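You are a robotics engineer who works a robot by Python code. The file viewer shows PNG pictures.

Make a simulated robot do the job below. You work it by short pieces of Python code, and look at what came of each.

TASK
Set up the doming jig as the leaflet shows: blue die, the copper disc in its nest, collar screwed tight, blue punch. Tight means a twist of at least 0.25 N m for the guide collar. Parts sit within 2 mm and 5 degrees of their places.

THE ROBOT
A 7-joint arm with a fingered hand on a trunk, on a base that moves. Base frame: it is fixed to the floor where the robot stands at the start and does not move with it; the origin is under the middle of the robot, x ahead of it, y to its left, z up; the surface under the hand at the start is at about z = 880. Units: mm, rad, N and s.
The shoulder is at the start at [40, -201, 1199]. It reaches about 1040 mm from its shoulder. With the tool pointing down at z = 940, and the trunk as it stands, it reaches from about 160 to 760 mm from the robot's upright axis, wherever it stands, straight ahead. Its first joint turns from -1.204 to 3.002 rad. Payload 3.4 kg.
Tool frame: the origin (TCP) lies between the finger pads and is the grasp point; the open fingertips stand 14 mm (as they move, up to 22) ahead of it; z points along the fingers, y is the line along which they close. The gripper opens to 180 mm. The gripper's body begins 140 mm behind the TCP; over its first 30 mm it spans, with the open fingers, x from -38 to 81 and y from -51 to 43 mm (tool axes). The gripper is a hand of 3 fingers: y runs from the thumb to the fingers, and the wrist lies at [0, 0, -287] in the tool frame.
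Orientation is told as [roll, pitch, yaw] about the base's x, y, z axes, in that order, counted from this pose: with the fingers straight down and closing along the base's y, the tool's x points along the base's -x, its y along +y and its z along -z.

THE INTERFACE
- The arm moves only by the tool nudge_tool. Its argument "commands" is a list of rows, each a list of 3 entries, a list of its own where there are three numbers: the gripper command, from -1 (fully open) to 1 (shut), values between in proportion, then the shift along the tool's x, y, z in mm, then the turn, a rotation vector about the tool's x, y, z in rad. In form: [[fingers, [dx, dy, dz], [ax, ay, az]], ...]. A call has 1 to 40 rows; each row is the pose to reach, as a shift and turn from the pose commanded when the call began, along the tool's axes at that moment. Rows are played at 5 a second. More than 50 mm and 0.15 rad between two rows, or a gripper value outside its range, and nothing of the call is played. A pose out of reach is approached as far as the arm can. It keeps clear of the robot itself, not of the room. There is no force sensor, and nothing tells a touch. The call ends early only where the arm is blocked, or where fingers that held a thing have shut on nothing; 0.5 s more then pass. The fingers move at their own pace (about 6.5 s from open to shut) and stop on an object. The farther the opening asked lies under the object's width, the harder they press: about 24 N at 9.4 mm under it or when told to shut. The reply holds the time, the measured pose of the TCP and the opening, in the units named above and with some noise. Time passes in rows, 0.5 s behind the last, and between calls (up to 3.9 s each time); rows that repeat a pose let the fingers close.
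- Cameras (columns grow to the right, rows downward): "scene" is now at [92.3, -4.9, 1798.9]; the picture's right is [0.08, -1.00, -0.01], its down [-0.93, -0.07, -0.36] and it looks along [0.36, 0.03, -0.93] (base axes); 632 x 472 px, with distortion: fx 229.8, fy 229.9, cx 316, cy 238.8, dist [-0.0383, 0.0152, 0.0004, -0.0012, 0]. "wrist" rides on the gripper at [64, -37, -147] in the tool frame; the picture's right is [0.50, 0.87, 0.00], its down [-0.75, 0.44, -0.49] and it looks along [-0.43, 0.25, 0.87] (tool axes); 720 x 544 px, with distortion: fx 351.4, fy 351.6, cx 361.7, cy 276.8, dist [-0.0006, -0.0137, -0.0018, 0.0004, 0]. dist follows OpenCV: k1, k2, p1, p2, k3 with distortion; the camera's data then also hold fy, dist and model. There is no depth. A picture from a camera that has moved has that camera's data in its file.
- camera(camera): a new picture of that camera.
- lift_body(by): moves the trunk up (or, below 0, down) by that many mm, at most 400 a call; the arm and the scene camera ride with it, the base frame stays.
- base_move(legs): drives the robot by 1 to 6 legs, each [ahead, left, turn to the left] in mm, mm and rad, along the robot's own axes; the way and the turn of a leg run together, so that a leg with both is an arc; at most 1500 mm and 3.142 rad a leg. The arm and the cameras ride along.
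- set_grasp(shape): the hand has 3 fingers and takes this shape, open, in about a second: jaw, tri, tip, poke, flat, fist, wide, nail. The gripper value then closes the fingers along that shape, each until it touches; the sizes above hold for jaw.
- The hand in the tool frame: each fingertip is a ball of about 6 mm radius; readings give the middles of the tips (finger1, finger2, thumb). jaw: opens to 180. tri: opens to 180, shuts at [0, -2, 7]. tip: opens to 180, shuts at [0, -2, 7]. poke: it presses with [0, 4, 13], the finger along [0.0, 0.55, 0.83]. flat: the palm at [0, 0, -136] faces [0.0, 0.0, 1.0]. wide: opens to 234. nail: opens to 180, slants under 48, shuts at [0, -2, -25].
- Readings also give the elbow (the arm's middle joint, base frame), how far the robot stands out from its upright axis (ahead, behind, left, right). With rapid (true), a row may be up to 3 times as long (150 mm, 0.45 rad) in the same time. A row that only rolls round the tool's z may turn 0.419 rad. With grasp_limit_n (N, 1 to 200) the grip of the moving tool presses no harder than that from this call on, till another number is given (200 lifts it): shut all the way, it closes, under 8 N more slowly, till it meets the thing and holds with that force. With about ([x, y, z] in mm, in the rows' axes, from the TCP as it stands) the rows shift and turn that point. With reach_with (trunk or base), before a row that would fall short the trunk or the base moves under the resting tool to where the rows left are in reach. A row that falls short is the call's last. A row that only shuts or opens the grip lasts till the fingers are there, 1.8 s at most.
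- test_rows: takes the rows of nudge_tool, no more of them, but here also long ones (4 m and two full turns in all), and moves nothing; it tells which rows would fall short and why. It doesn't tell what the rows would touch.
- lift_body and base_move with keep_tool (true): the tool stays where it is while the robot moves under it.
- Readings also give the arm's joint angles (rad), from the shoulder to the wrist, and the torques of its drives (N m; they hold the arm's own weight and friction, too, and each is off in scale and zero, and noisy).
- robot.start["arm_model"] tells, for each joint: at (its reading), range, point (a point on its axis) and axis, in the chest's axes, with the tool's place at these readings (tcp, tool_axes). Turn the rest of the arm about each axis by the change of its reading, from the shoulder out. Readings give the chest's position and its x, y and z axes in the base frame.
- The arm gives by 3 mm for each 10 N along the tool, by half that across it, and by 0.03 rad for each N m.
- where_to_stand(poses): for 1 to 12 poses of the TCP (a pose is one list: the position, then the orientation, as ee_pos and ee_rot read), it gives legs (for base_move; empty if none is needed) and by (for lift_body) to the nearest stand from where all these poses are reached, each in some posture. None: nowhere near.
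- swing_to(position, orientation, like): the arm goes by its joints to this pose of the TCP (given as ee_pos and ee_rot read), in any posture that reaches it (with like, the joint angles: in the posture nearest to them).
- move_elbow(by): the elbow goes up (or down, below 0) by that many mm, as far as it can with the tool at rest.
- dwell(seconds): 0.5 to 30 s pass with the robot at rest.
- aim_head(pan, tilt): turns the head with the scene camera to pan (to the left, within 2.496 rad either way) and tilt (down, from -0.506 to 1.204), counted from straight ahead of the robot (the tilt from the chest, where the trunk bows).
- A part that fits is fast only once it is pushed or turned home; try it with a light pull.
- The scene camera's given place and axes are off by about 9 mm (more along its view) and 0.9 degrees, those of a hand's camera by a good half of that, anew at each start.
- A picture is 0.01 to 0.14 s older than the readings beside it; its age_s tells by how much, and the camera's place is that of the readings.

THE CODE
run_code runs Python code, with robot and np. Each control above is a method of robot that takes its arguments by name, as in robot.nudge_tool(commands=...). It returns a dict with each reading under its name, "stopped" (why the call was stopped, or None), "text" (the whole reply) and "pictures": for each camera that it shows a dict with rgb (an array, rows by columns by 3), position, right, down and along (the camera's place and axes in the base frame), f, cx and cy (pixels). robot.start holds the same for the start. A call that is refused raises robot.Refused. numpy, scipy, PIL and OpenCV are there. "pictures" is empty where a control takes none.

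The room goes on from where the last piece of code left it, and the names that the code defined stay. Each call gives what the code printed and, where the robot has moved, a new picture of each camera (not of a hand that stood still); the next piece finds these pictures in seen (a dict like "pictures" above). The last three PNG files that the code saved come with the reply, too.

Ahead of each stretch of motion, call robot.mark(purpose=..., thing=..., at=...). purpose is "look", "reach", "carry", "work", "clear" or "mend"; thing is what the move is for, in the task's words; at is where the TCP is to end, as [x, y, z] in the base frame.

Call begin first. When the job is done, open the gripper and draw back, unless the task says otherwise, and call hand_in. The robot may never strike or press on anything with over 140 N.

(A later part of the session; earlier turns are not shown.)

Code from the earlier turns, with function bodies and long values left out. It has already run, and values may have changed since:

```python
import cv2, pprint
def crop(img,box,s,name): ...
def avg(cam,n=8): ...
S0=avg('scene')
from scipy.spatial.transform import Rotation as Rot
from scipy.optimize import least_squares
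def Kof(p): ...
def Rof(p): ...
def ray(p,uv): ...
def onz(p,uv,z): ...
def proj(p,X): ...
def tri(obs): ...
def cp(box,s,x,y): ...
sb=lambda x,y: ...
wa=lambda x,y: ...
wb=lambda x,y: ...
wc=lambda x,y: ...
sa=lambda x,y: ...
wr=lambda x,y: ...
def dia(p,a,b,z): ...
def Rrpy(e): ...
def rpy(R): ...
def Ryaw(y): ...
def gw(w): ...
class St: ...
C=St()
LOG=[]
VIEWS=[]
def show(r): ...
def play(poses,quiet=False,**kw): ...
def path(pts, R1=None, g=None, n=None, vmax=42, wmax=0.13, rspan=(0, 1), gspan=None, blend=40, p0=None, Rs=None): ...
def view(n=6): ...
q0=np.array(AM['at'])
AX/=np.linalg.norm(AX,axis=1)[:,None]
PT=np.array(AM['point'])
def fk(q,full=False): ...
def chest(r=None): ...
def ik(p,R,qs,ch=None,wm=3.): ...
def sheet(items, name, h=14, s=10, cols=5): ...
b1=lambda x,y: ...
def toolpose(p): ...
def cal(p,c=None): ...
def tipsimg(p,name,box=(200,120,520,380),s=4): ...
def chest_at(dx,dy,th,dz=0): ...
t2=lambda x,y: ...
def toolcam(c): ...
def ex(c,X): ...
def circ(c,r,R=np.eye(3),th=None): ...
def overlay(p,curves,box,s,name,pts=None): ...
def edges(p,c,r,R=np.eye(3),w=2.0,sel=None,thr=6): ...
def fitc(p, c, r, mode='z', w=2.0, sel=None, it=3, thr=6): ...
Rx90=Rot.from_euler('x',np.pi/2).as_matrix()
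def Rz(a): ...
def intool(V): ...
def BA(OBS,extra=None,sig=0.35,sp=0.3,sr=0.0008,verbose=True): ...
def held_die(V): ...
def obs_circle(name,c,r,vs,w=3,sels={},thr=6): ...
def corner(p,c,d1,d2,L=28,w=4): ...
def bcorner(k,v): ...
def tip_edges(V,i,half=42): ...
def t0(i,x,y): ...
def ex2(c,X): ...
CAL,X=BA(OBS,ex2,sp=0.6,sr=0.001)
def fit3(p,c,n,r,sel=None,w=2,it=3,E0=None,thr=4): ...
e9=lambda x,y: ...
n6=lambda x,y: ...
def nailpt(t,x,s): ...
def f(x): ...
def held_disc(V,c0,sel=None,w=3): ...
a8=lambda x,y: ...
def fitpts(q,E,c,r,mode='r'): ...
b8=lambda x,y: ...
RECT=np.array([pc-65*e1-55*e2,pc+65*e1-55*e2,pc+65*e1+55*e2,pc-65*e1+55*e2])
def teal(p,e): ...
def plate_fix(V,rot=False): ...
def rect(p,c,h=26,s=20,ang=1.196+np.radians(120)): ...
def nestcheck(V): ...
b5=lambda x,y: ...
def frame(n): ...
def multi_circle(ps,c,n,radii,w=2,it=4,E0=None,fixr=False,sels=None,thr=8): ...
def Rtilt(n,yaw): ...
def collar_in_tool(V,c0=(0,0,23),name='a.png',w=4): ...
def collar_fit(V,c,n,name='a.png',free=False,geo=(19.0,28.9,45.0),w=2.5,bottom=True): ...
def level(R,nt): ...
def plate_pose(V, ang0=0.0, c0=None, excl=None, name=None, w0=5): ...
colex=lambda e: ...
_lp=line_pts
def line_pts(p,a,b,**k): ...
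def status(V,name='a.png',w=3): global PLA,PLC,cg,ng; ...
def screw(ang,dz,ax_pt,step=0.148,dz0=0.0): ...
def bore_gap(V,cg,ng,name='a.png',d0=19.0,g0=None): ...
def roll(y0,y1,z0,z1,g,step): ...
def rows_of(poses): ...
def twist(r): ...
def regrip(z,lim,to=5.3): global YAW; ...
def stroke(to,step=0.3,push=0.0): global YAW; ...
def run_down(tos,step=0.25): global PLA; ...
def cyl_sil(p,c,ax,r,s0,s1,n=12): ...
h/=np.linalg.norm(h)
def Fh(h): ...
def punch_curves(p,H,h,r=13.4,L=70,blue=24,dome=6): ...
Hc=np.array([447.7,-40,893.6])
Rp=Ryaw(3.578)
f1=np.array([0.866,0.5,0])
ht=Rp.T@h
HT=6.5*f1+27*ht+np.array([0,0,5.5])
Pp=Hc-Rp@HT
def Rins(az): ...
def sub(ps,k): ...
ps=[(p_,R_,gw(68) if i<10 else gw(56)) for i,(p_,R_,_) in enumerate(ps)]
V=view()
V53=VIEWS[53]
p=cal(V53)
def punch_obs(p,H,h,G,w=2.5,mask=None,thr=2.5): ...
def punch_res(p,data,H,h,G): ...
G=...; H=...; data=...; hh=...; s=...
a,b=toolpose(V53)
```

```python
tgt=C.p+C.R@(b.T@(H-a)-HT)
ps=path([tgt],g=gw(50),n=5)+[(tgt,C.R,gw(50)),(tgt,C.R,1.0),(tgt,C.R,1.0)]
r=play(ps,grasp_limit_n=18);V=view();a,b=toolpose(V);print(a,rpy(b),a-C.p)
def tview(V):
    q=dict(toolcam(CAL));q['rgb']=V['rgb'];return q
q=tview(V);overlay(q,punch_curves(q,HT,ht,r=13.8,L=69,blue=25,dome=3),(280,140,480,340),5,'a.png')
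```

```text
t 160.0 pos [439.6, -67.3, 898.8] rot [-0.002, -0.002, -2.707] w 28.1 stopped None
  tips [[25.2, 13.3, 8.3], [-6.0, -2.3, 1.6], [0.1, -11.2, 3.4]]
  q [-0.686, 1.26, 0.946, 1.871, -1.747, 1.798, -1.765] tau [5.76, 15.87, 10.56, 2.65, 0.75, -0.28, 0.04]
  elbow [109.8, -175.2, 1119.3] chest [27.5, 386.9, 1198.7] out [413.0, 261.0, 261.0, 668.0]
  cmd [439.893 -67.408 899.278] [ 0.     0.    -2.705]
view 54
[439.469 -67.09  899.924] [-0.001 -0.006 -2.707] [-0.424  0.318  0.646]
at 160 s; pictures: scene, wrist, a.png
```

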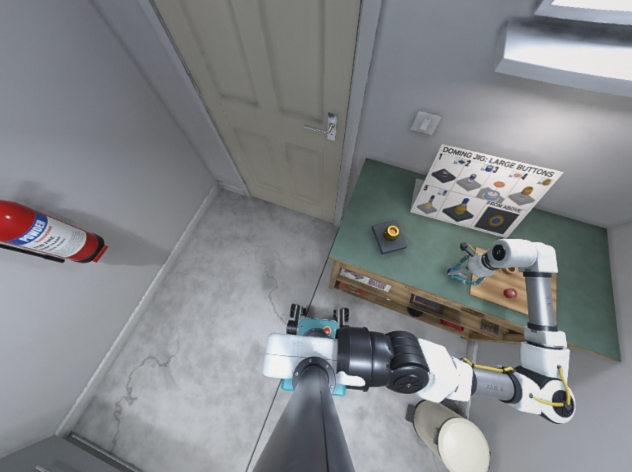

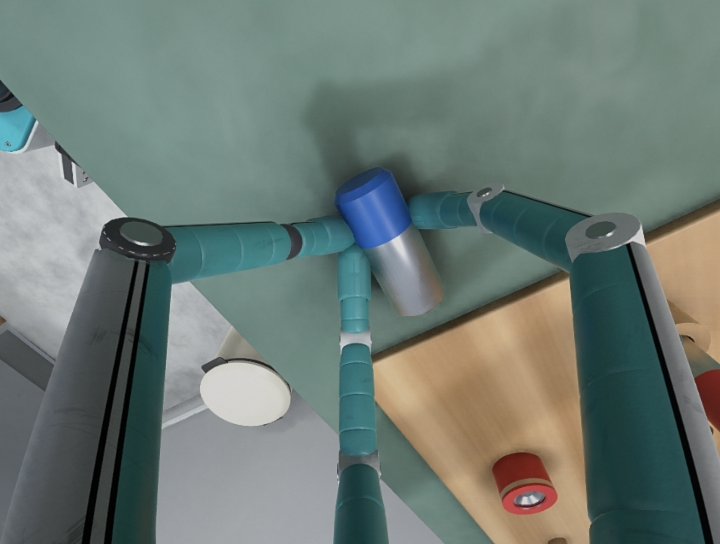

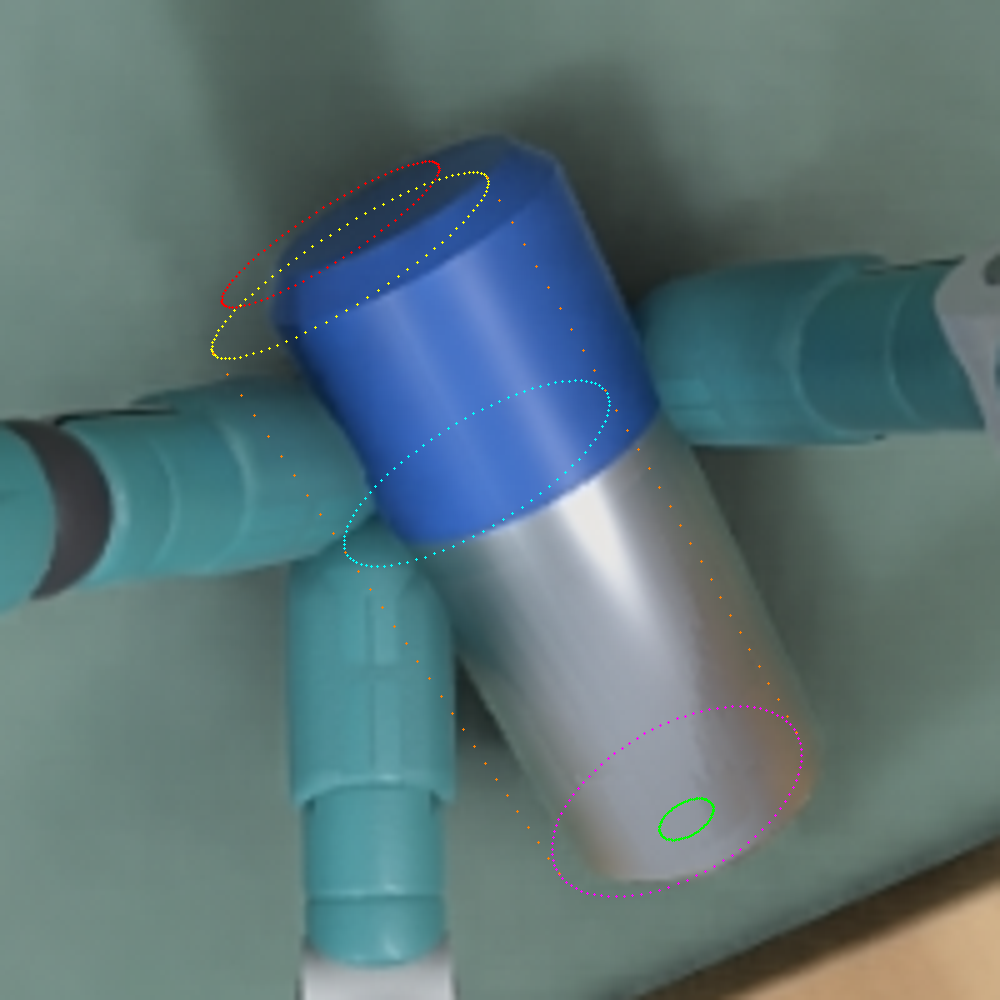

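```python
def tealm(q):
    im=q['rgb'].astype(int);m=((im[...,2]-im[...,0]>22)&(abs(im[...,2]-im[...,1])<14)&(im[...,1]-im[...,0]>22)).astype(np.uint8)
    m=cv2.dilate(cv2.morphologyEx(m,cv2.MORPH_OPEN,np.ones((5,5),np.uint8)),np.ones((9,9),np.uint8));return lambda e:m[int(round(e[1])),int(round(e[0]))]>0
def punch_fit(V,H,hh,w=3,name='a.png',pts=None,its=4,extra=None):
    q=tview(V);m0=tealm(q);mask=lambda e:m0(e) or (extra is not None and extra(e))
    for it in range(its):
        data=pts if(it==0 and pts) else punch_obs(q,H,hh,G,w=w if it<2 else 1.3,mask=mask);F=Fh(hh)
        def un(x):
            m=F@np.r_[x[3:5],1];return x[:3],m/np.linalg.norm(m)
        s=least_squares(lambda x:punch_res(q,data,*un(x),G),np.r_[H,0,0],loss='soft_l1',f_scale=0.2,x_scale=[1,1,1,.02,.02]);H,hh=un(s.x)
    print('punch head',H,'dir',hh,'tip',H-G[3]*hh,'med',np.median(abs(s.fun)).round(2),len(s.fun))
    overlay(q,punch_curves(q,H,hh,r=G[0],L=G[3]+3,blue=G[2],dome=3),(280,140,480,340),5,name,pts=np.vstack([e for _,e in data]));return H,hh
c5=lambda L:np.array([cp((280,140),5,*t) for t in L])
pts=[('s',c5([(280,338),(330,420),(470,680),(545,810),(560,170),(630,310),(720,500),(810,700)])),(1,c5([(330,325),(440,270),(530,205)])),(2,c5([(440,540),(540,515),(630,450)])),(3,c5([(630,880),(730,862),(800,815)]))]
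Ht,hT=punch_fit(V,HT+[5,3,0],ht,pts=pts,w=2,name='b.png')
robot.mark(purpose='carry',thing='blue punch',at=[525,212,978])
r=play(path([C.p+[0,0,22]],n=4));V=view()
Ht2,hT2=punch_fit(V,Ht,hT)
```

```text
punch head [ 23.927 -16.637   5.981] dir [ 0.549 -0.836 -0.005] tip [-12.121  38.274   6.32 ] med 0.11 178
t 161.5 pos [440.0, -68.3, 919.9] rot [-0.002, -0.002, -2.705] w 26.8 stopped None
  tips [[25.5, 12.1, 8.4], [-4.9, -3.0, 0.7], [0.1, -11.2, 3.4]]
  q [-0.668, 1.269, 0.983, 1.871, -1.73, 1.848, -1.763] tau [6.89, 16.83, 11.1, 2.5, 0.88, 0.06, -0.02]
  elbow [111.3, -174.0, 1121.3] chest [27.8, 386.7, 1198.6] out [412.0, 261.0, 261.0, 668.0]
  cmd [439.893 -67.408 921.278] [ 0.     0.    -2.705]
view 55
punch head [ 23.885 -16.176   7.658] dir [ 0.565 -0.825 -0.027] tip [-13.227  37.994   9.402] med 0.2 170
at 161 s; pictures: scene, wrist, b.png, a.png
```

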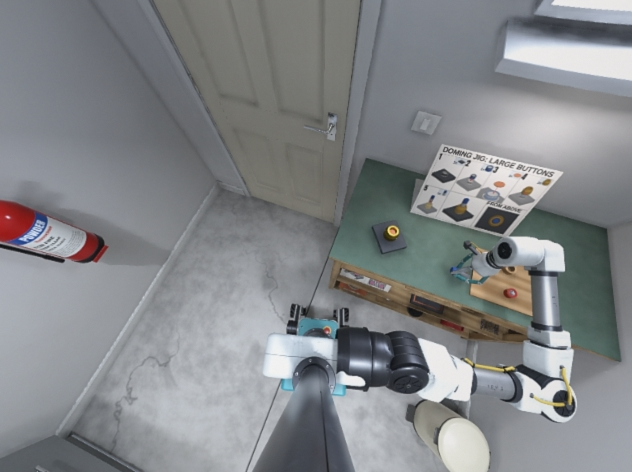

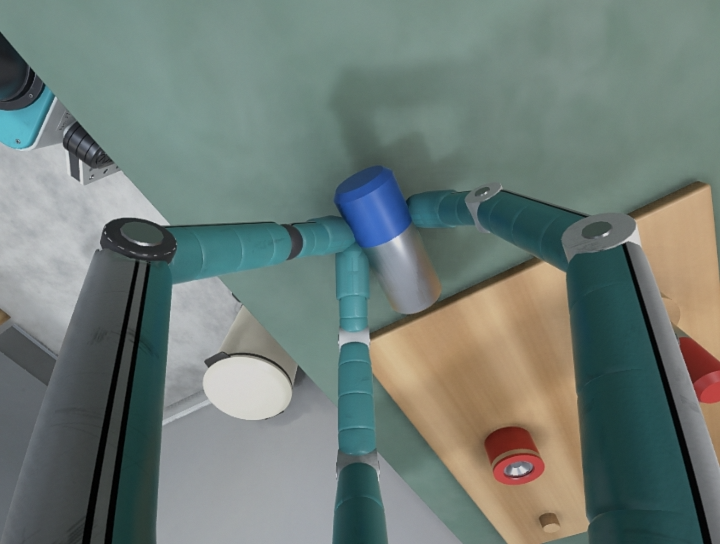

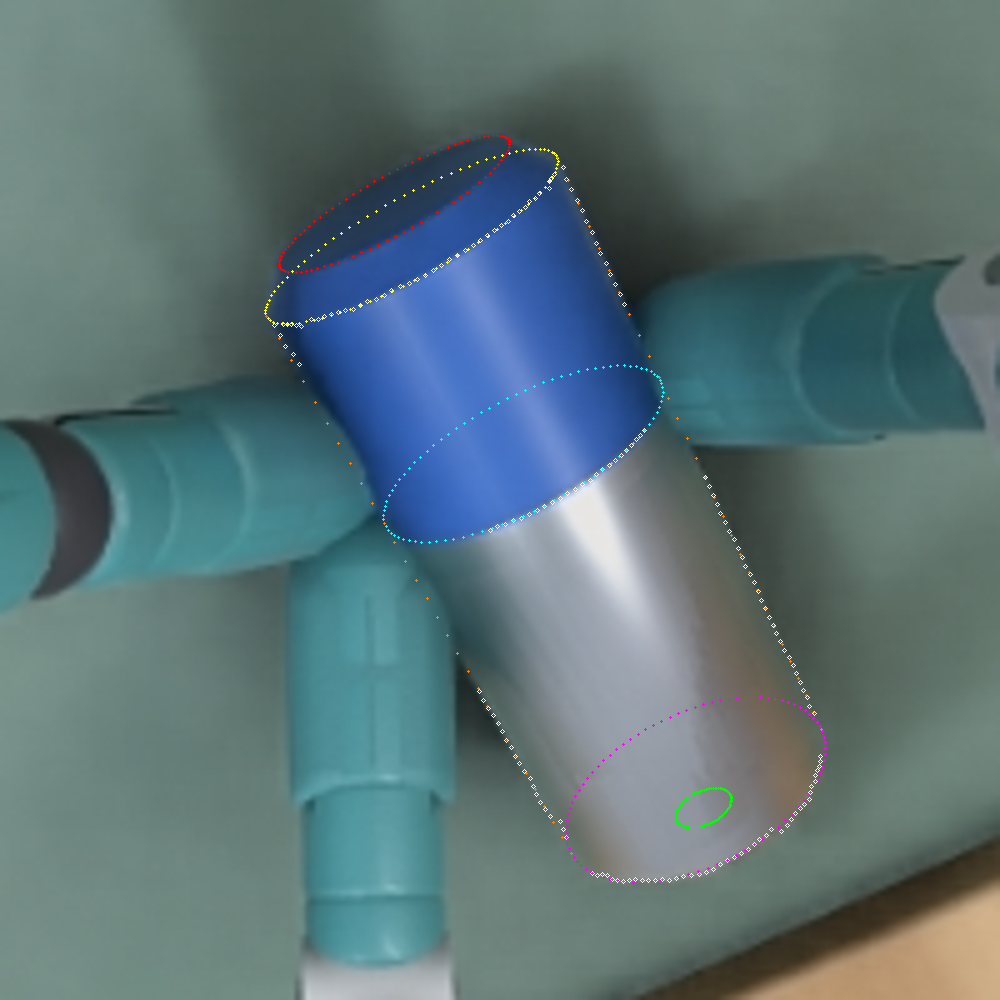

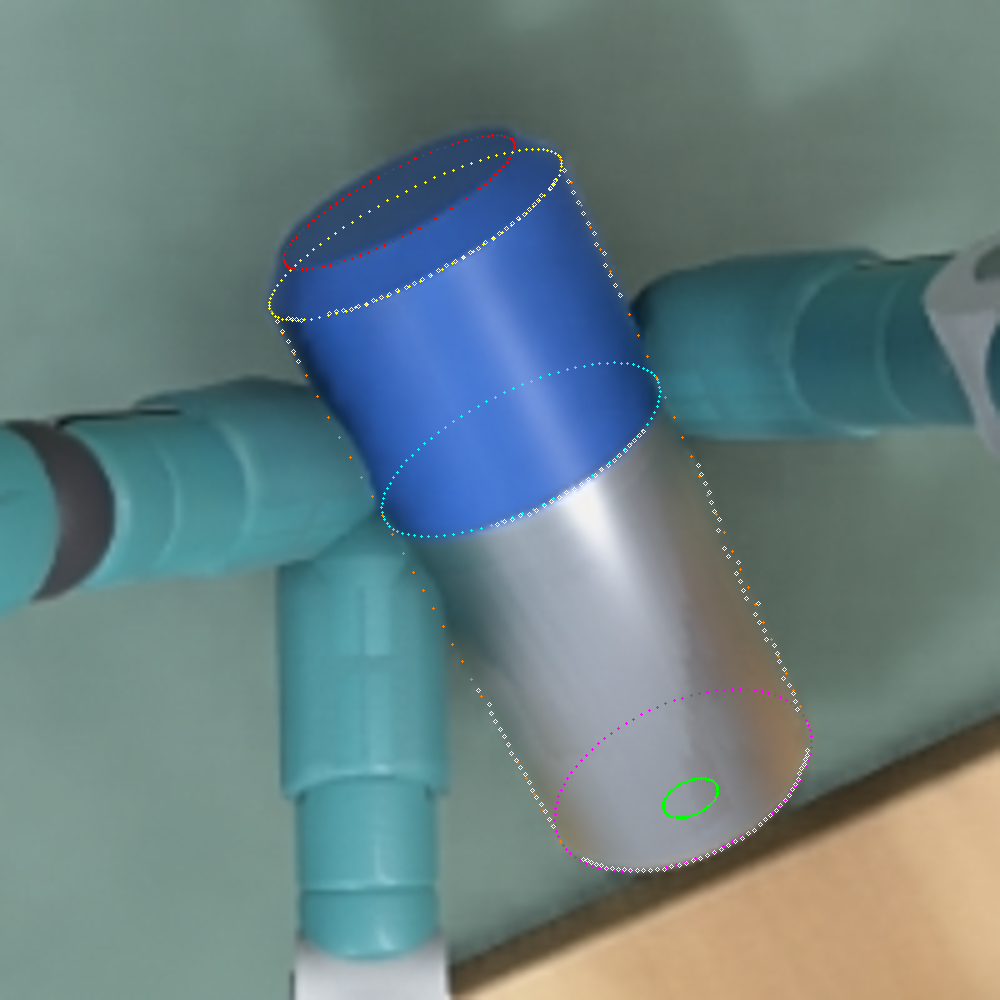

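```python
Ri=level(Rins(75),hT2);Ri=level(Ri,hT2);JX=np.array([535.8,215.7])
Pi=np.r_[JX,1058]-Ri@Ht2+[0.4,-0.6,1]
ps=path([C.p+[8,25,105],Pi],Ri,rspan=(0.08,0.95),wmax=0.125,blend=90)
t=robot.test_rows(commands=rows_of(ps+[(Pi-[0,0,55],Ri,1)]));print(len(ps),t['text'].split('\n')[0])
for p_,R_,_ in ps[::3]: print('tip',(p_+R_@(Ht2-70*hT2)).round(),'wrist',(p_+R_@[0,0,-287]).round(),'knuckle',(p_+R_@[-55,32,-65]).round())
if 'every row' in t['text']:
    r=play(ps);V=view();a,b=toolpose(V);print(a,a-C.p,Rot.from_matrix(b@C.R.T).as_rotvec())
    Ht3,hT3=punch_fit(V,Ht2,hT2,w=4,its=5)
```

```text
23 every row is in reach
tip [ 443. -111.  913.] wrist [ 440.  -67. 1210.] knuckle [ 404. -119.  988.]
tip [ 445. -105.  935.] wrist [ 439.  -74. 1233.] knuckle [ 405. -116. 1009.]
tip [450. -88. 973.] wrist [ 432. -114. 1271.] knuckle [ 406. -112. 1042.]
tip [467. -27. 994.] wrist [ 429. -140. 1269.] knuckle [ 419.  -69. 1049.]
tip [490.  54. 989.] wrist [ 430. -145. 1205.] knuckle [ 438.   -3. 1023.]
tip [512. 131. 987.] wrist [ 435. -125. 1124.] knuckle [457.  67. 997.]
tip [528. 187. 988.] wrist [ 443.  -91. 1061.] knuckle [472. 124. 981.]
tip [536. 214. 989.] wrist [ 449.  -69. 1040.] knuckle [480. 151. 977.]
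t 166.7 pos [523.2, 210.8, 1032.1] rot [-1.538, 0.601, 2.898] w 26.0 stopped None
  tips [[14.1, 20.0, 7.4], [-5.0, -7.2, -0.4], [0.1, -11.2, 3.4]]
  q [-0.183, 0.798, 0.368, 1.805, -0.829, 1.204, -1.977] tau [7.58, 15.7, 8.37, 7.1, 1.42, -0.35, -0.1]
  elbow [103.3, -83.7, 939.0] chest [28.9, 386.8, 1199.1] out [516.0, 261.0, 261.0, 593.0]
  cmd [ 523.827  209.764 1032.369] [-1.539  0.6    2.897]
view 56
[ 523.651  209.461 1031.665] [-0.176 -0.302 -0.704] [-0.001 -0.001  0.001]
punch head [ 25.433 -15.377   3.9  ] dir [ 0.599 -0.801 -0.008] tip [-13.899  37.23    4.434] med 0.57 31
at 167 s; pictures: scene, wrist, a.png
```

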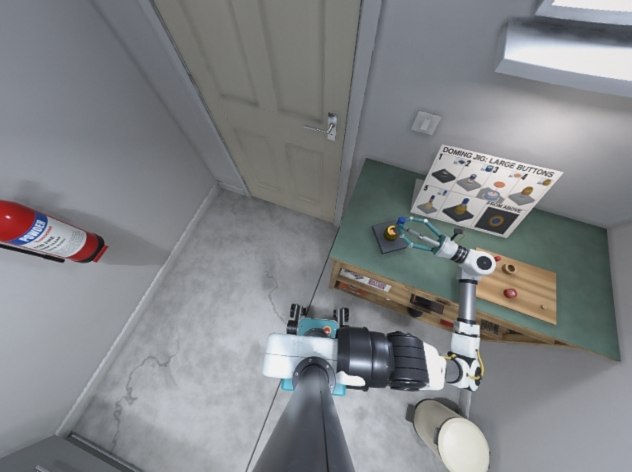

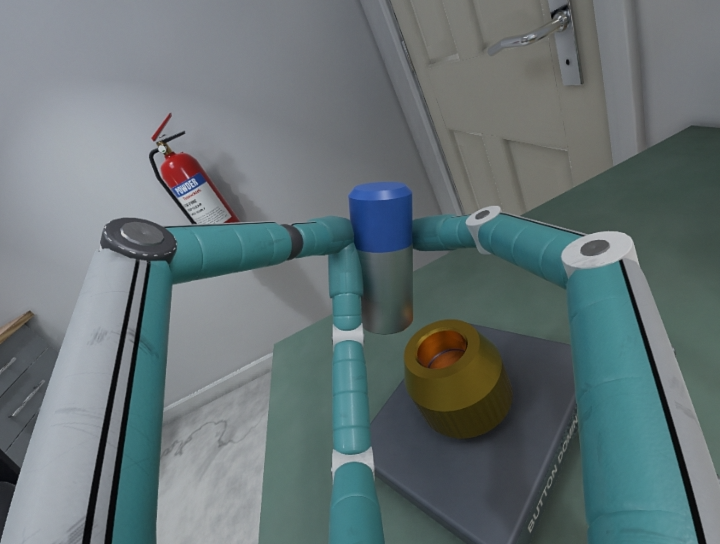

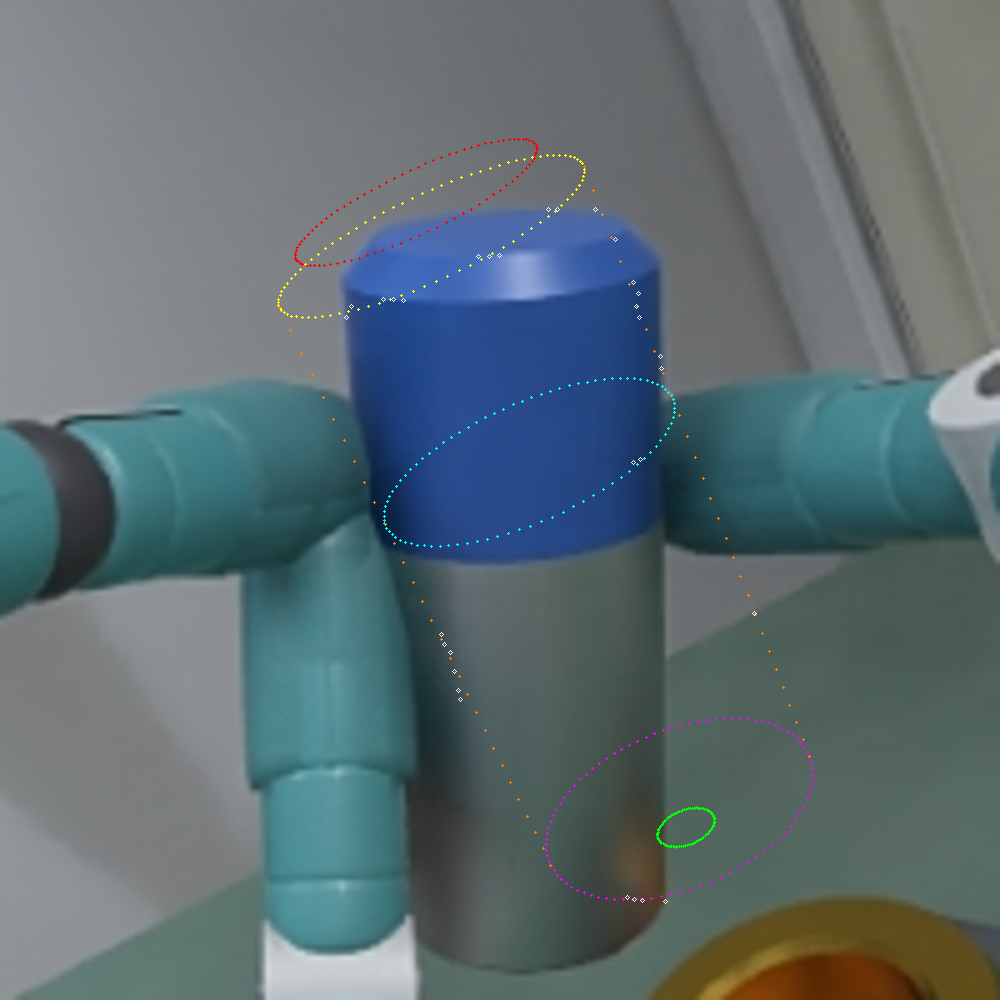

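```python
V56=view(10);q=tview(V56)
pts=[('s',c5([(344,295),(357,400),(385,540),(661,275),(662,380),(665,600),(665,880)])),(1,c5([(380,298),(480,302),(600,288)])),(2,c5([(410,555),(500,562),(620,542)])),(3,c5([(450,958),(530,972),(620,950)]))]
Ht3,hT3=punch_fit(V56,np.array([25.,-8,5]),np.array([0.83,-0.55,0])/np.hypot(.83,.55),pts=pts,w=2,its=5)
a,b=toolpose(V56);print('axis in base',b@hT3,'tip',a+b@(Ht3-70*hT3))
# check with the head's flat face
def face(V,H,hh):
    q=tview(V);c,F,E=fit3(q,H,hh,11.0,w=1.5,thr=2);return c,F
face(V56,Ht3,hT3)
p=cal(V56);cJ,rJ,E=fitc(p,np.r_[JX,955],22,'z',w=3,thr=3);cJ2,rJ2,E2=fitc(p,cJ,15.3,'z',w=1.2,thr=3)
overlay(p,[circ(cJ,22),circ(cJ,15.3),circ(cJ-[0,0,18.2],28.84),circ(cJ-[0,0,44],28.84)],(390,305,530,450),7,'b.png')
tc=toolcam(CAL)
def joint(o2,oth,of1):
    def f(x):
        P=lambda ang,l:np.r_[x[0]*np.array([np.cos(ang),np.sin(ang)])+l*np.array([-np.sin(ang),np.cos(ang)]),x[1]]
        return np.r_[proj(tc,P(np.radians(150),0))[0]-o2,proj(tc,P(-np.pi/2,x[2]))[0]-oth,proj(tc,P(np.radians(30),-x[2]))[0]-of1]
    s=least_squares(f,[50,-50,9]);return s.x,s.fun
print('PIP at tip r=21',joint((367,485),(120,227),(592,232)));print('PIP at tip r=17',joint((366,470),(145,236),(575,236)));print('DIP r=17',joint((365,353),(286,222),(462,205)))
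```

```text
view 57
punch head [25.772 -7.289  7.757] dir [ 0.832 -0.545  0.105] tip [-28.862  28.519   0.86 ] med 0.18 159
axis in base [0.398 0.029 0.917] tip [514.486 211.082 987.853]
c [26.302 -7.624  6.052] n [ 0.832 -0.546  0.098] tilt 84.4 N 118 med 0.122
circle [535.305 213.541 955.   ] 21.79 n 112 med 0.063
circle [535.346 213.572 955.   ] 15.44 n 102 med 0.068
PIP at tip r=21 (array([ 65.087, -67.853,   4.356]), array([-1.446, -0.177,  9.777,  3.9  ,  9.642, -3.942]))
PIP at tip r=17 (array([ 61.859, -64.074,   2.526]), array([-0.541, -0.095,  5.535,  1.257,  5.476, -1.291]))
DIP r=17 (array([ 39.347, -24.495,   6.137]), array([-0.322,  0.115, -9.76 , -7.906, -9.659,  7.982]))
at 167 s; pictures: a.png, b.png
```

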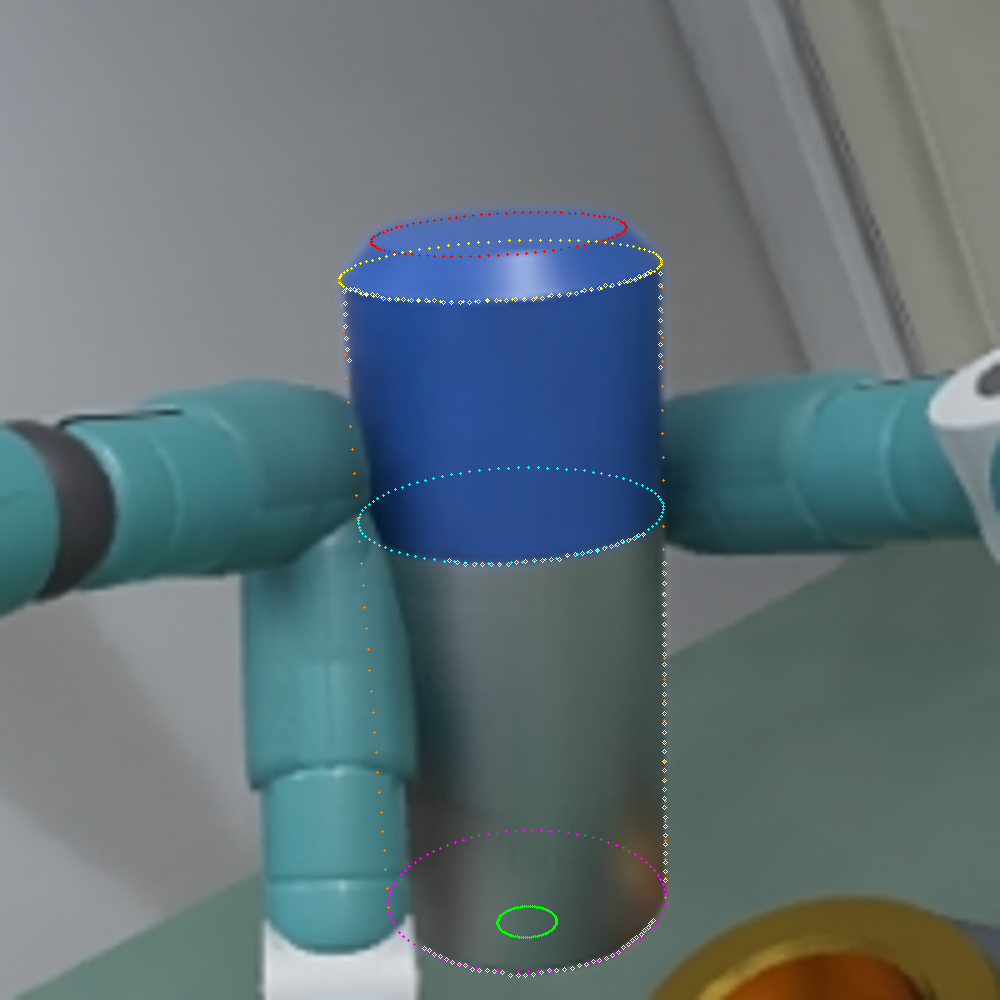

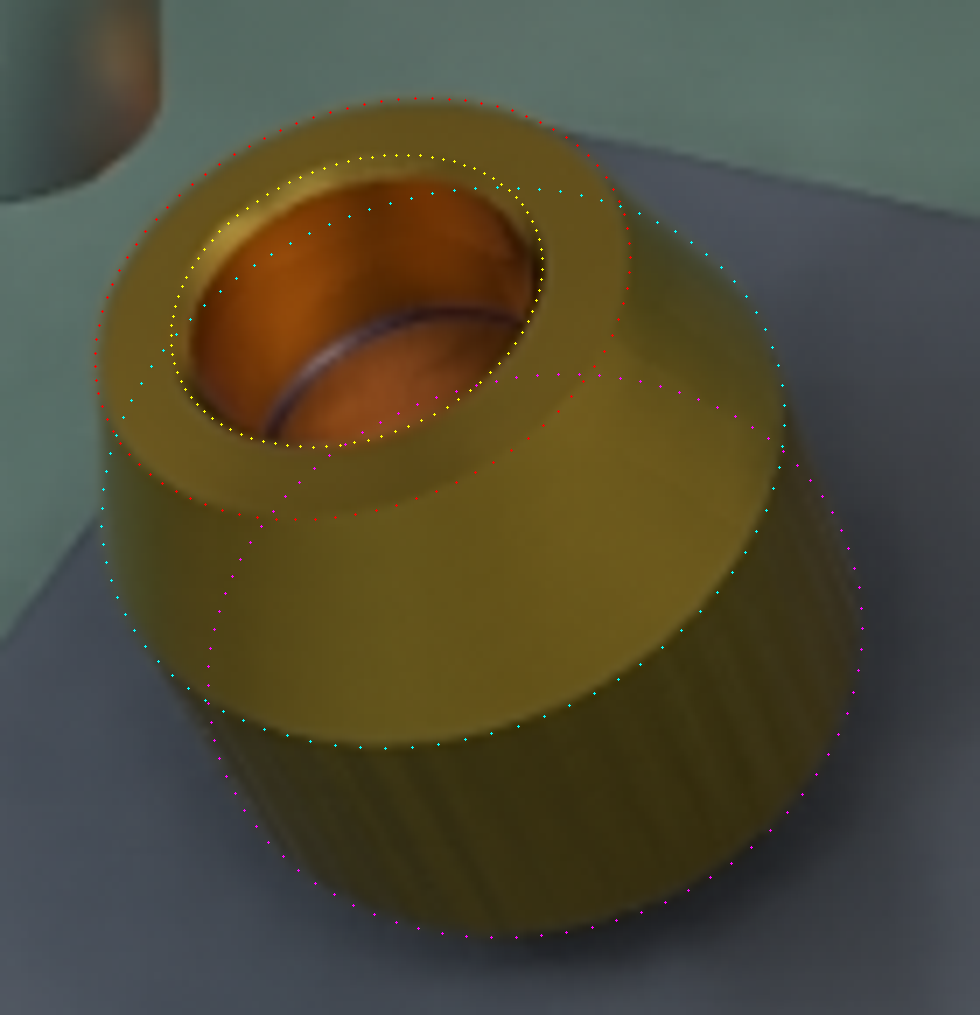

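```python
def upright(R,hT,maxup=np.radians(2.5)):
    m=hT.copy();m[2]=np.clip(m[2],-1,np.sin(maxup));m/=np.linalg.norm(m)
    for _ in range(4): R=level(R,m)
    return R
def tip_path(R1,tipT,goal,n):
    # goal: commanded place of the tool point tipT
    t0=C.p+C.R@tipT;rv=Rot.from_matrix(C.R.T@R1).as_rotvec();out=[]
    for k in range(1,n+1):
        s=0.5-0.5*np.cos(np.pi*k/n);R=C.R@Rot.from_rotvec(rv*s).as_matrix();out.append((t0+(goal-t0)*np.array([s,s,s**1.5])-R@tipT,R,C.g))
    return out
tipT=Ht3-69.5*hT3;R1=upright(C.R,hT3);off=a+b@tipT-(C.p+C.R@tipT)
ps=tip_path(R1,tipT,np.array([535.5,214.6,961])-off,6)
print('wrist',ps[-1][0]+R1@[0,0,-287])
r=play(ps);V=view(10);a,b=toolpose(V);print(a,a-C.p,Rot.from_matrix(b@C.R.T).as_rotvec())
Ht4,hT4=punch_fit(V,Ht3,hT3,w=4,its=5);print('axis in base',b@hT4,'tip',a+b@(Ht4-69.5*hT4))
```

```text
wrist [453.725 -62.388 992.64 ]
t 169.4 pos [528.7, 209.5, 1014.6] rot [-1.628, 0.993, 2.828] w 30.8 stopped stopped in row 6: the arm was blocked; the commanded pose is now the measured one
  tips [[24.3, 9.7, 8.1], [-5.2, -5.8, -1.1], [0.6, -11.9, 2.1]]
  q [-0.161, 0.737, 0.332, 1.747, -0.813, 1.229, -2.445] tau [7.56, 16.09, 8.25, 7.86, 1.49, -0.29, -0.04]
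  elbow [104.3, -65.3, 921.5] chest [29.2, 387.0, 1198.9] out [520.0, 262.0, 262.0, 589.0]
  cmd [ 527.272  214.743 1005.217] [-1.651  0.989  2.815]
!!! time: 169.4
ee_pos: [528.7, 209.5, 1014.6]
ee_rot: [-1.628, 0.993, 2.828]
width: 30.8
shape: jaw
fingertips: [[24.3, 9.7, 8.1], [-5.2, -5.8, -1.1], [0.6, -11.9, 2.1]]
joint angles: [-0.161, 0.737, 0.332, 1.747, -0.813, 1.229, -2.445]
joint torques: [7.56, 16.09, 8.25, 7.86, 1.49, -0.29, -0.04]
elbow: [104.3, -65.3, 921.5]
joints allow a turn about the tool's z of: [6.283, -0.698]
trunk travel left (down, up): [-306.0, 237.0]
robot x, y, heading: [7.1, 390.6, 0.2]
stands out: [520.0, 262.0, 262.0, 589.0]
chest position: [29.2, 387.0, 1198.9]
chest axes: [[0.9782, 0.1958, -0.0691], [-0.1959, 0.9806, 0.0058], [0.0689, 0.0079, 0.9976]]
head pan, tilt: [0.08, 1.201]
stopped in row 6: the arm was blocked; the commanded pose is now the measured one
view 58
[ 531.167  209.662 1014.327] [ 3.895 -5.081  9.111] [-0.015  0.001 -0.005]
punch head [ 30.831 -10.586  -5.366] dir [ 0.833 -0.55  -0.057] tip [-23.888  25.56   -1.624] med 0.43 51
axis in base [-0.029 -0.082  0.996] tip [539.209 207.191 976.529]
at 169 s; pictures: scene, wrist, a.png
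```

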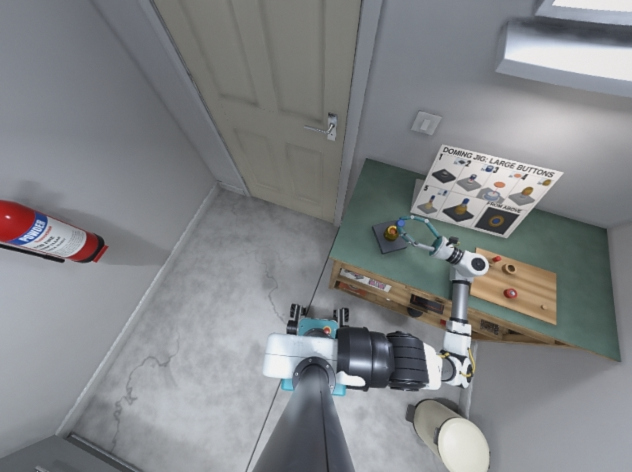

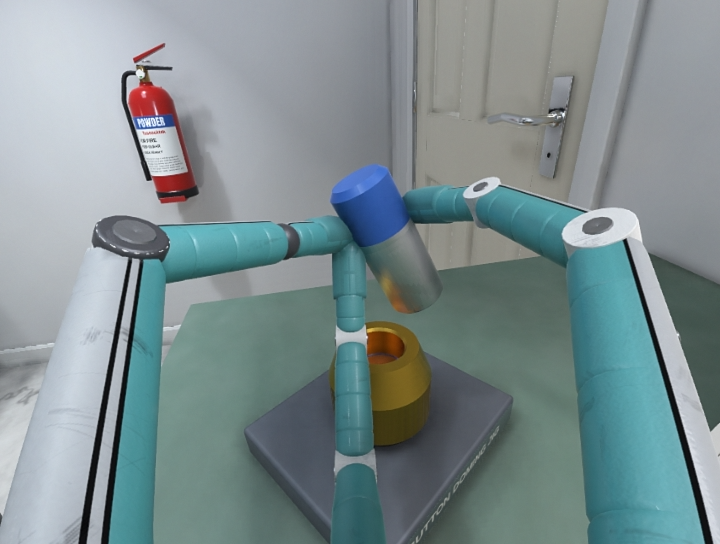

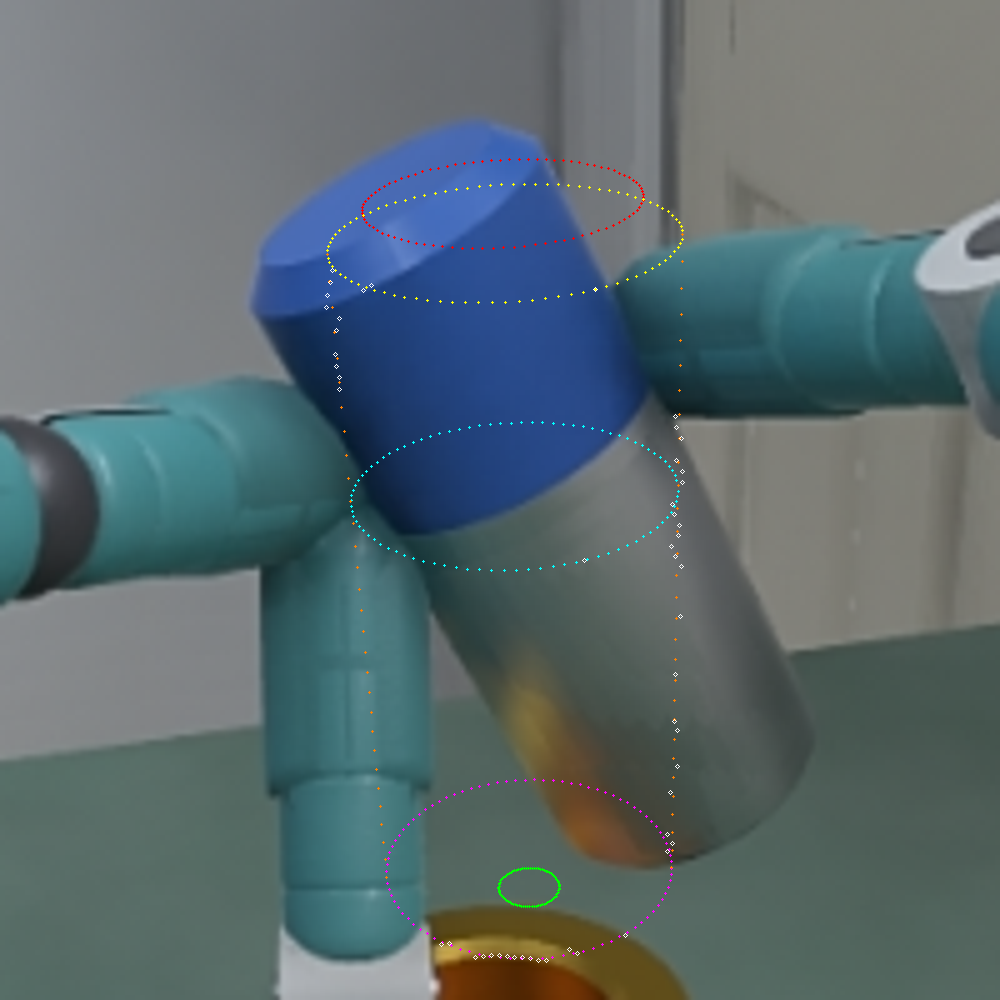

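```python
V58=view(10);S=avg('scene');a,b=toolpose(V58);print(a,V58['age_s'])
crop(S['rgb'],(350,190,540,400),5,'c.png')
pts=[('s',c5([(254,315),(300,395),(440,590),(560,820),(548,160),(600,275),(700,495),(800,705)])),(1,c5([(300,315),(420,270),(510,205)])),(2,c5([(420,535),(530,497),(620,435)])),(3,c5([(620,866),(720,848),(790,795)]))]
Ht4,hT4=punch_fit(V58,Ht2,hT2,pts=pts,w=2,its=5);print('axis in base',b@hT4,'tip',a+b@(Ht4-69.5*hT4))
p=cal(V58);cJ,rJ,E=fitc(p,[535.5,214.6,954.5],22,'zr',w=4,thr=3,sel=lambda e:e[0]>372)
overlay(p,[circ(cJ,22),circ(cJ,15.3),circ(cJ-[0,0,18.2],28.84),circ(cJ-[0,0,44],28.84),np.vstack([np.linspace(RECT[i],RECT[(i+1)%4],40) for i in range(4)])],(230,300,530,544),4,'b.png')
for rr in(LOG[-2][3],LOG[-1][3]):
    cz,cR=chest(rr);pp,RR,pts_=fk(np.array(rr['joint angles']),True);print('fk tcp',cz+cR@pp);print((cz+pts_@cR.T).round())
for p_,R_,_ in ps: print(p_,p_+R_@[0,0,-287])
```

```text
view 59
[ 531.167  209.662 1014.327] 0.037
punch head [ 23.709 -18.125   6.144] dir [ 0.535 -0.845 -0.019] tip [-11.445  37.349   7.361] med 0.2 178
axis in base [-0.413  0.065  0.908] tip [559.078 210.84  981.121]
circle [536.95 215.63 954.5 ] 22 n 58 med 0.074
fk tcp [ 520.953  214.862 1035.63 ]
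[[  70.  273. 1198.]
 [  84.  200. 1198.]
 [  81.  115. 1120.]
 [ 105.  -85.  938.]
 [ 223.  -96.  937.]
 [ 447.  -62. 1044.]
 [ 461.   -9. 1043.]]
fk tcp [ 526.931  214.19  1016.233]
[[  70.  273. 1198.]
 [  85.  200. 1198.]
 [  81.  120. 1115.]
 [ 104.  -68.  920.]
 [ 221.  -81.  912.]
 [ 452.  -63. 1008.]
 [ 466.  -10. 1010.]]
[ 524.072  210.096 1032.122] [ 449.35   -66.935 1038.392]
[ 524.715  211.006 1029.644] [ 449.674  -65.998 1032.203]
[ 525.557  212.253 1023.659] [ 450.514  -64.751 1021.131]
[ 526.395  213.5   1015.398] [ 451.852  -63.547 1007.809]
[ 527.031  214.411 1008.12 ] [453.168 -62.694 996.87 ]
[ 527.272  214.743 1005.217] [453.725 -62.388 992.64 ]
at 169 s; pictures: c.png, a.png, b.png
```

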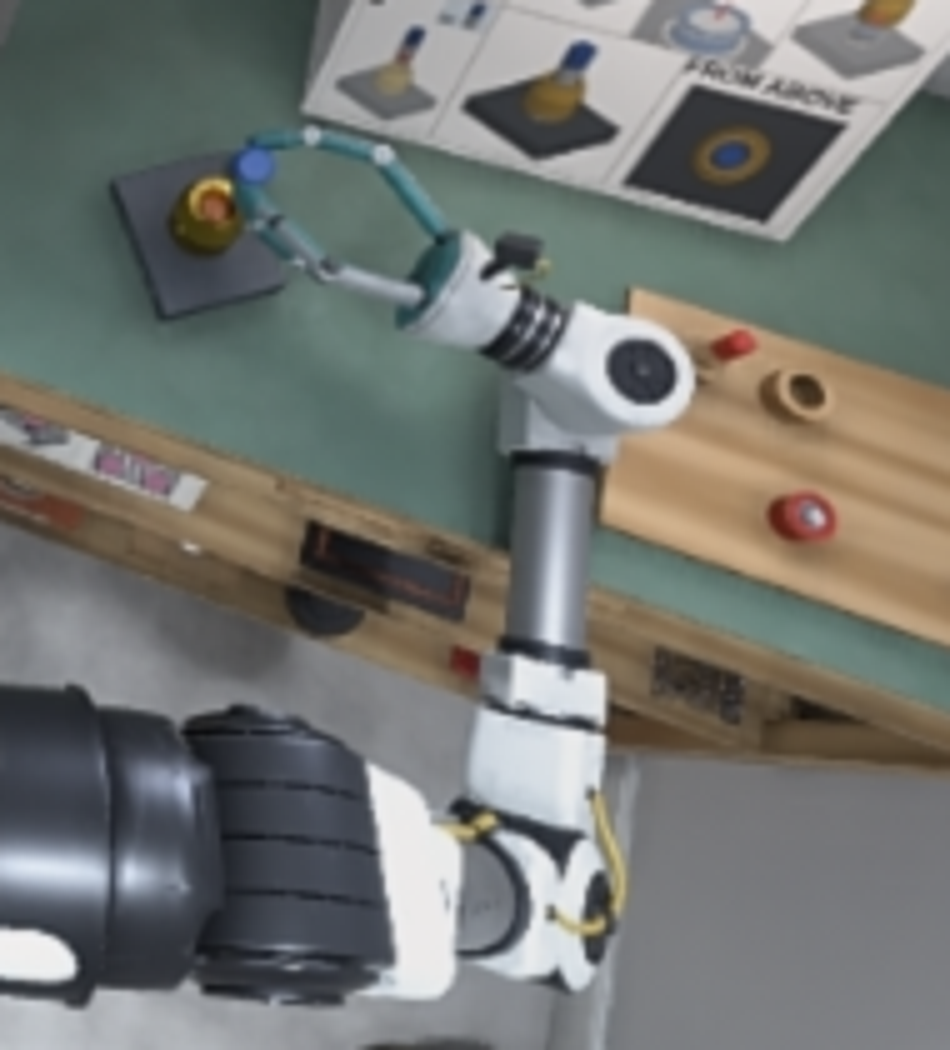

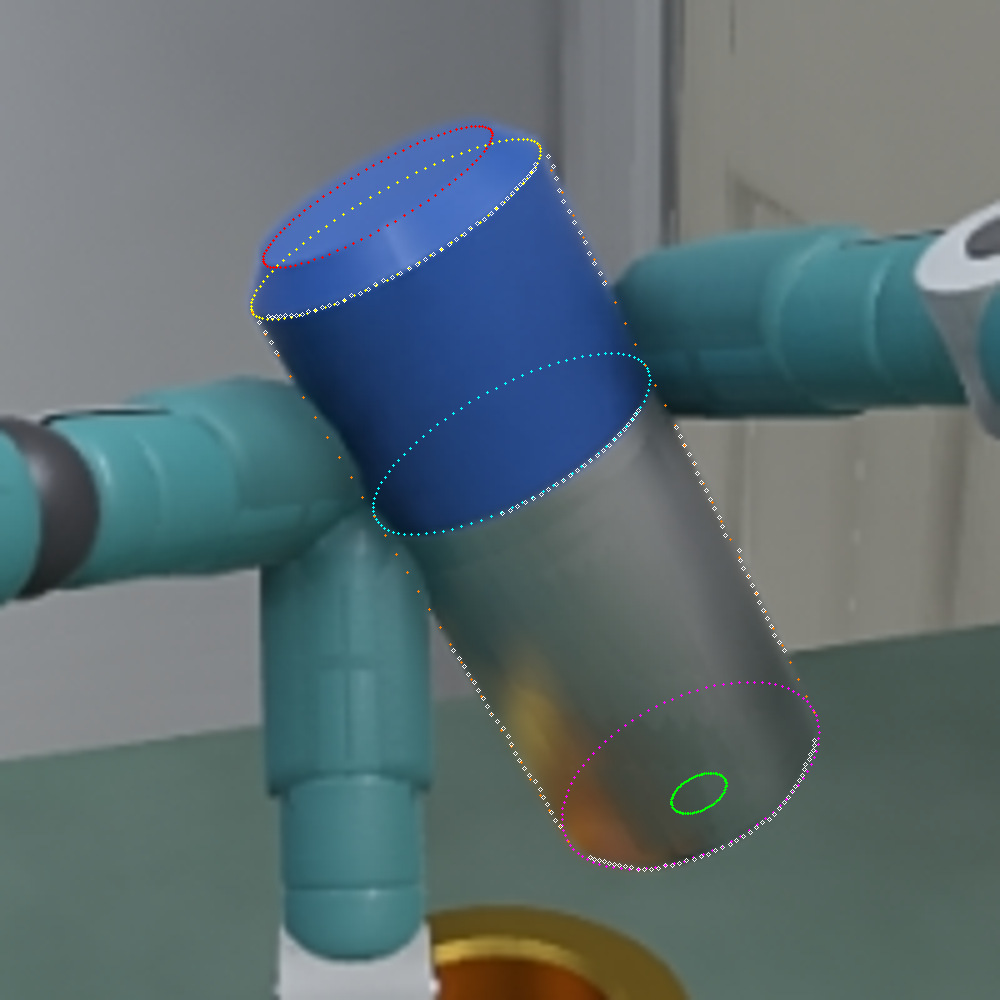

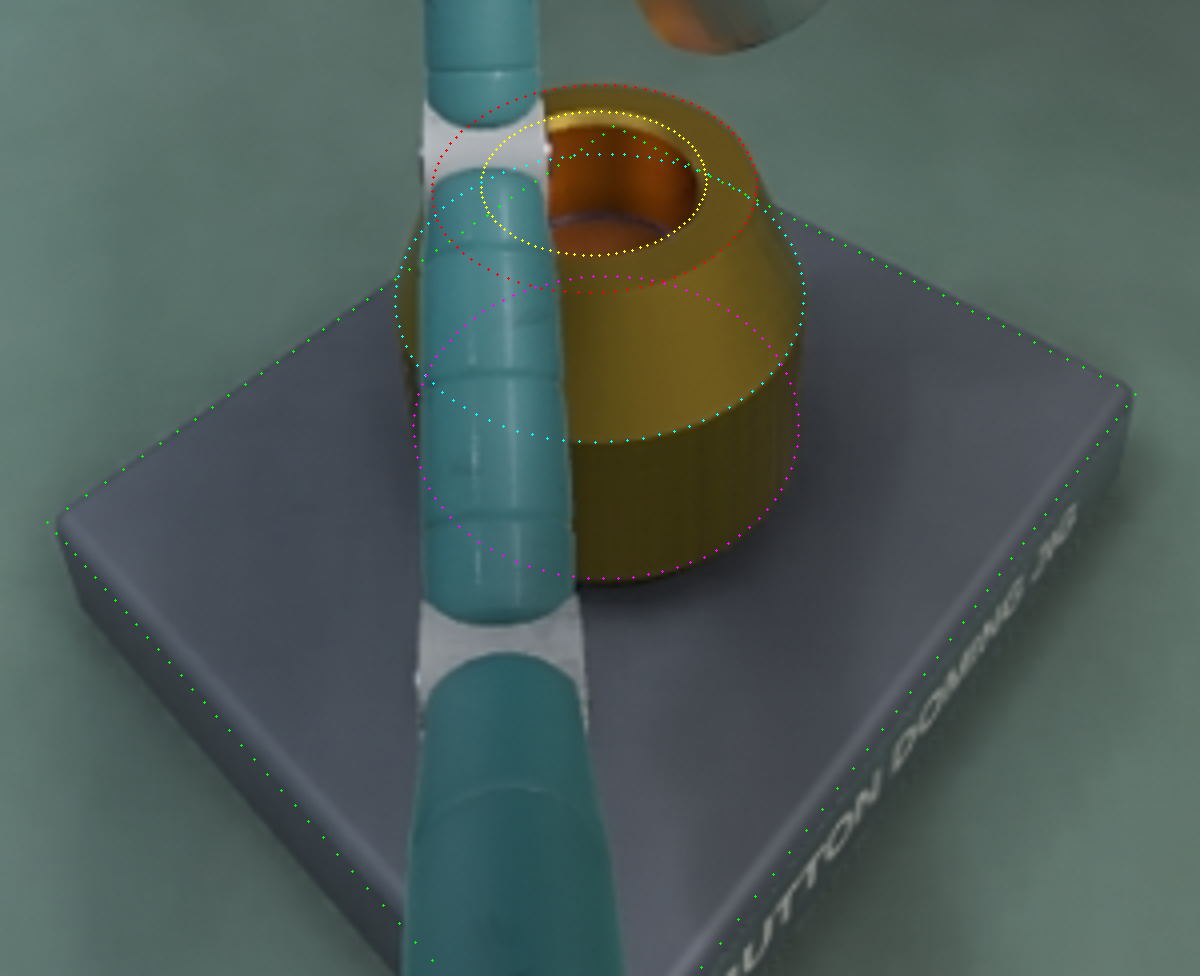

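```python
def frames(q,r=None,ch=None):
    cz,cR=ch or chest(r);R=np.eye(3);t=np.zeros(3);P=[];A=[]
    for i in range(7):
        P.append(cz+cR@(R@PT[i]+t));A.append(cR@R@AX[i]);Ri=Rot.from_rotvec(AX[i]*(q[i]-q0[i])).as_matrix();t=R@(PT[i]-Ri@PT[i])+t;R=R@Ri
    return np.array(P),np.array(A)
def armover(Sv,rr,box,s,name):
    P,A=frames(np.array(rr['joint angles']),rr);print('a5',A[4],'a6',A[5],'W',P[5],'P5',P[4])
    cur=[np.linspace(P[4],P[5],40)]+[np.linspace(P[5]-A[4]*200-o*A[5],P[5]-o*A[5],21) for o in(40,80,120)]+[np.linspace(P[5]-120*A[5],P[5]+60*A[5],19)]
    overlay(Sv,cur,box,s,name)
print('collar in scene',proj(S,[535.8,215.7,955]),'seen',cp((350,190),5,211,202),'red die',proj(S,X['red']),'seen',cp((350,190),5,813,514))
armover(S,C.last,(425,225,505,355),9,'a.png')
armover(S0,robot.start,(460,130,632,290),7,'b.png')
```

```text
collar in scene [[391.847 228.591]] seen (391.7, 229.9) red die [[509.372 289.521]] seen (512.1, 292.3)
a5 [0.989 0.075 0.126] a6 [-0.126  0.005  0.992] W [ 451.777  -62.866 1008.012] P5 [221.278 -81.408 911.86 ]
a5 [0.914 0.399 0.069] a6 [-0.4    0.917 -0.005] W [ 361.928 -340.956 1460.435] P5 [ 167.61  -498.107 1444.084]
at 169 s; pictures: a.png, b.png
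```

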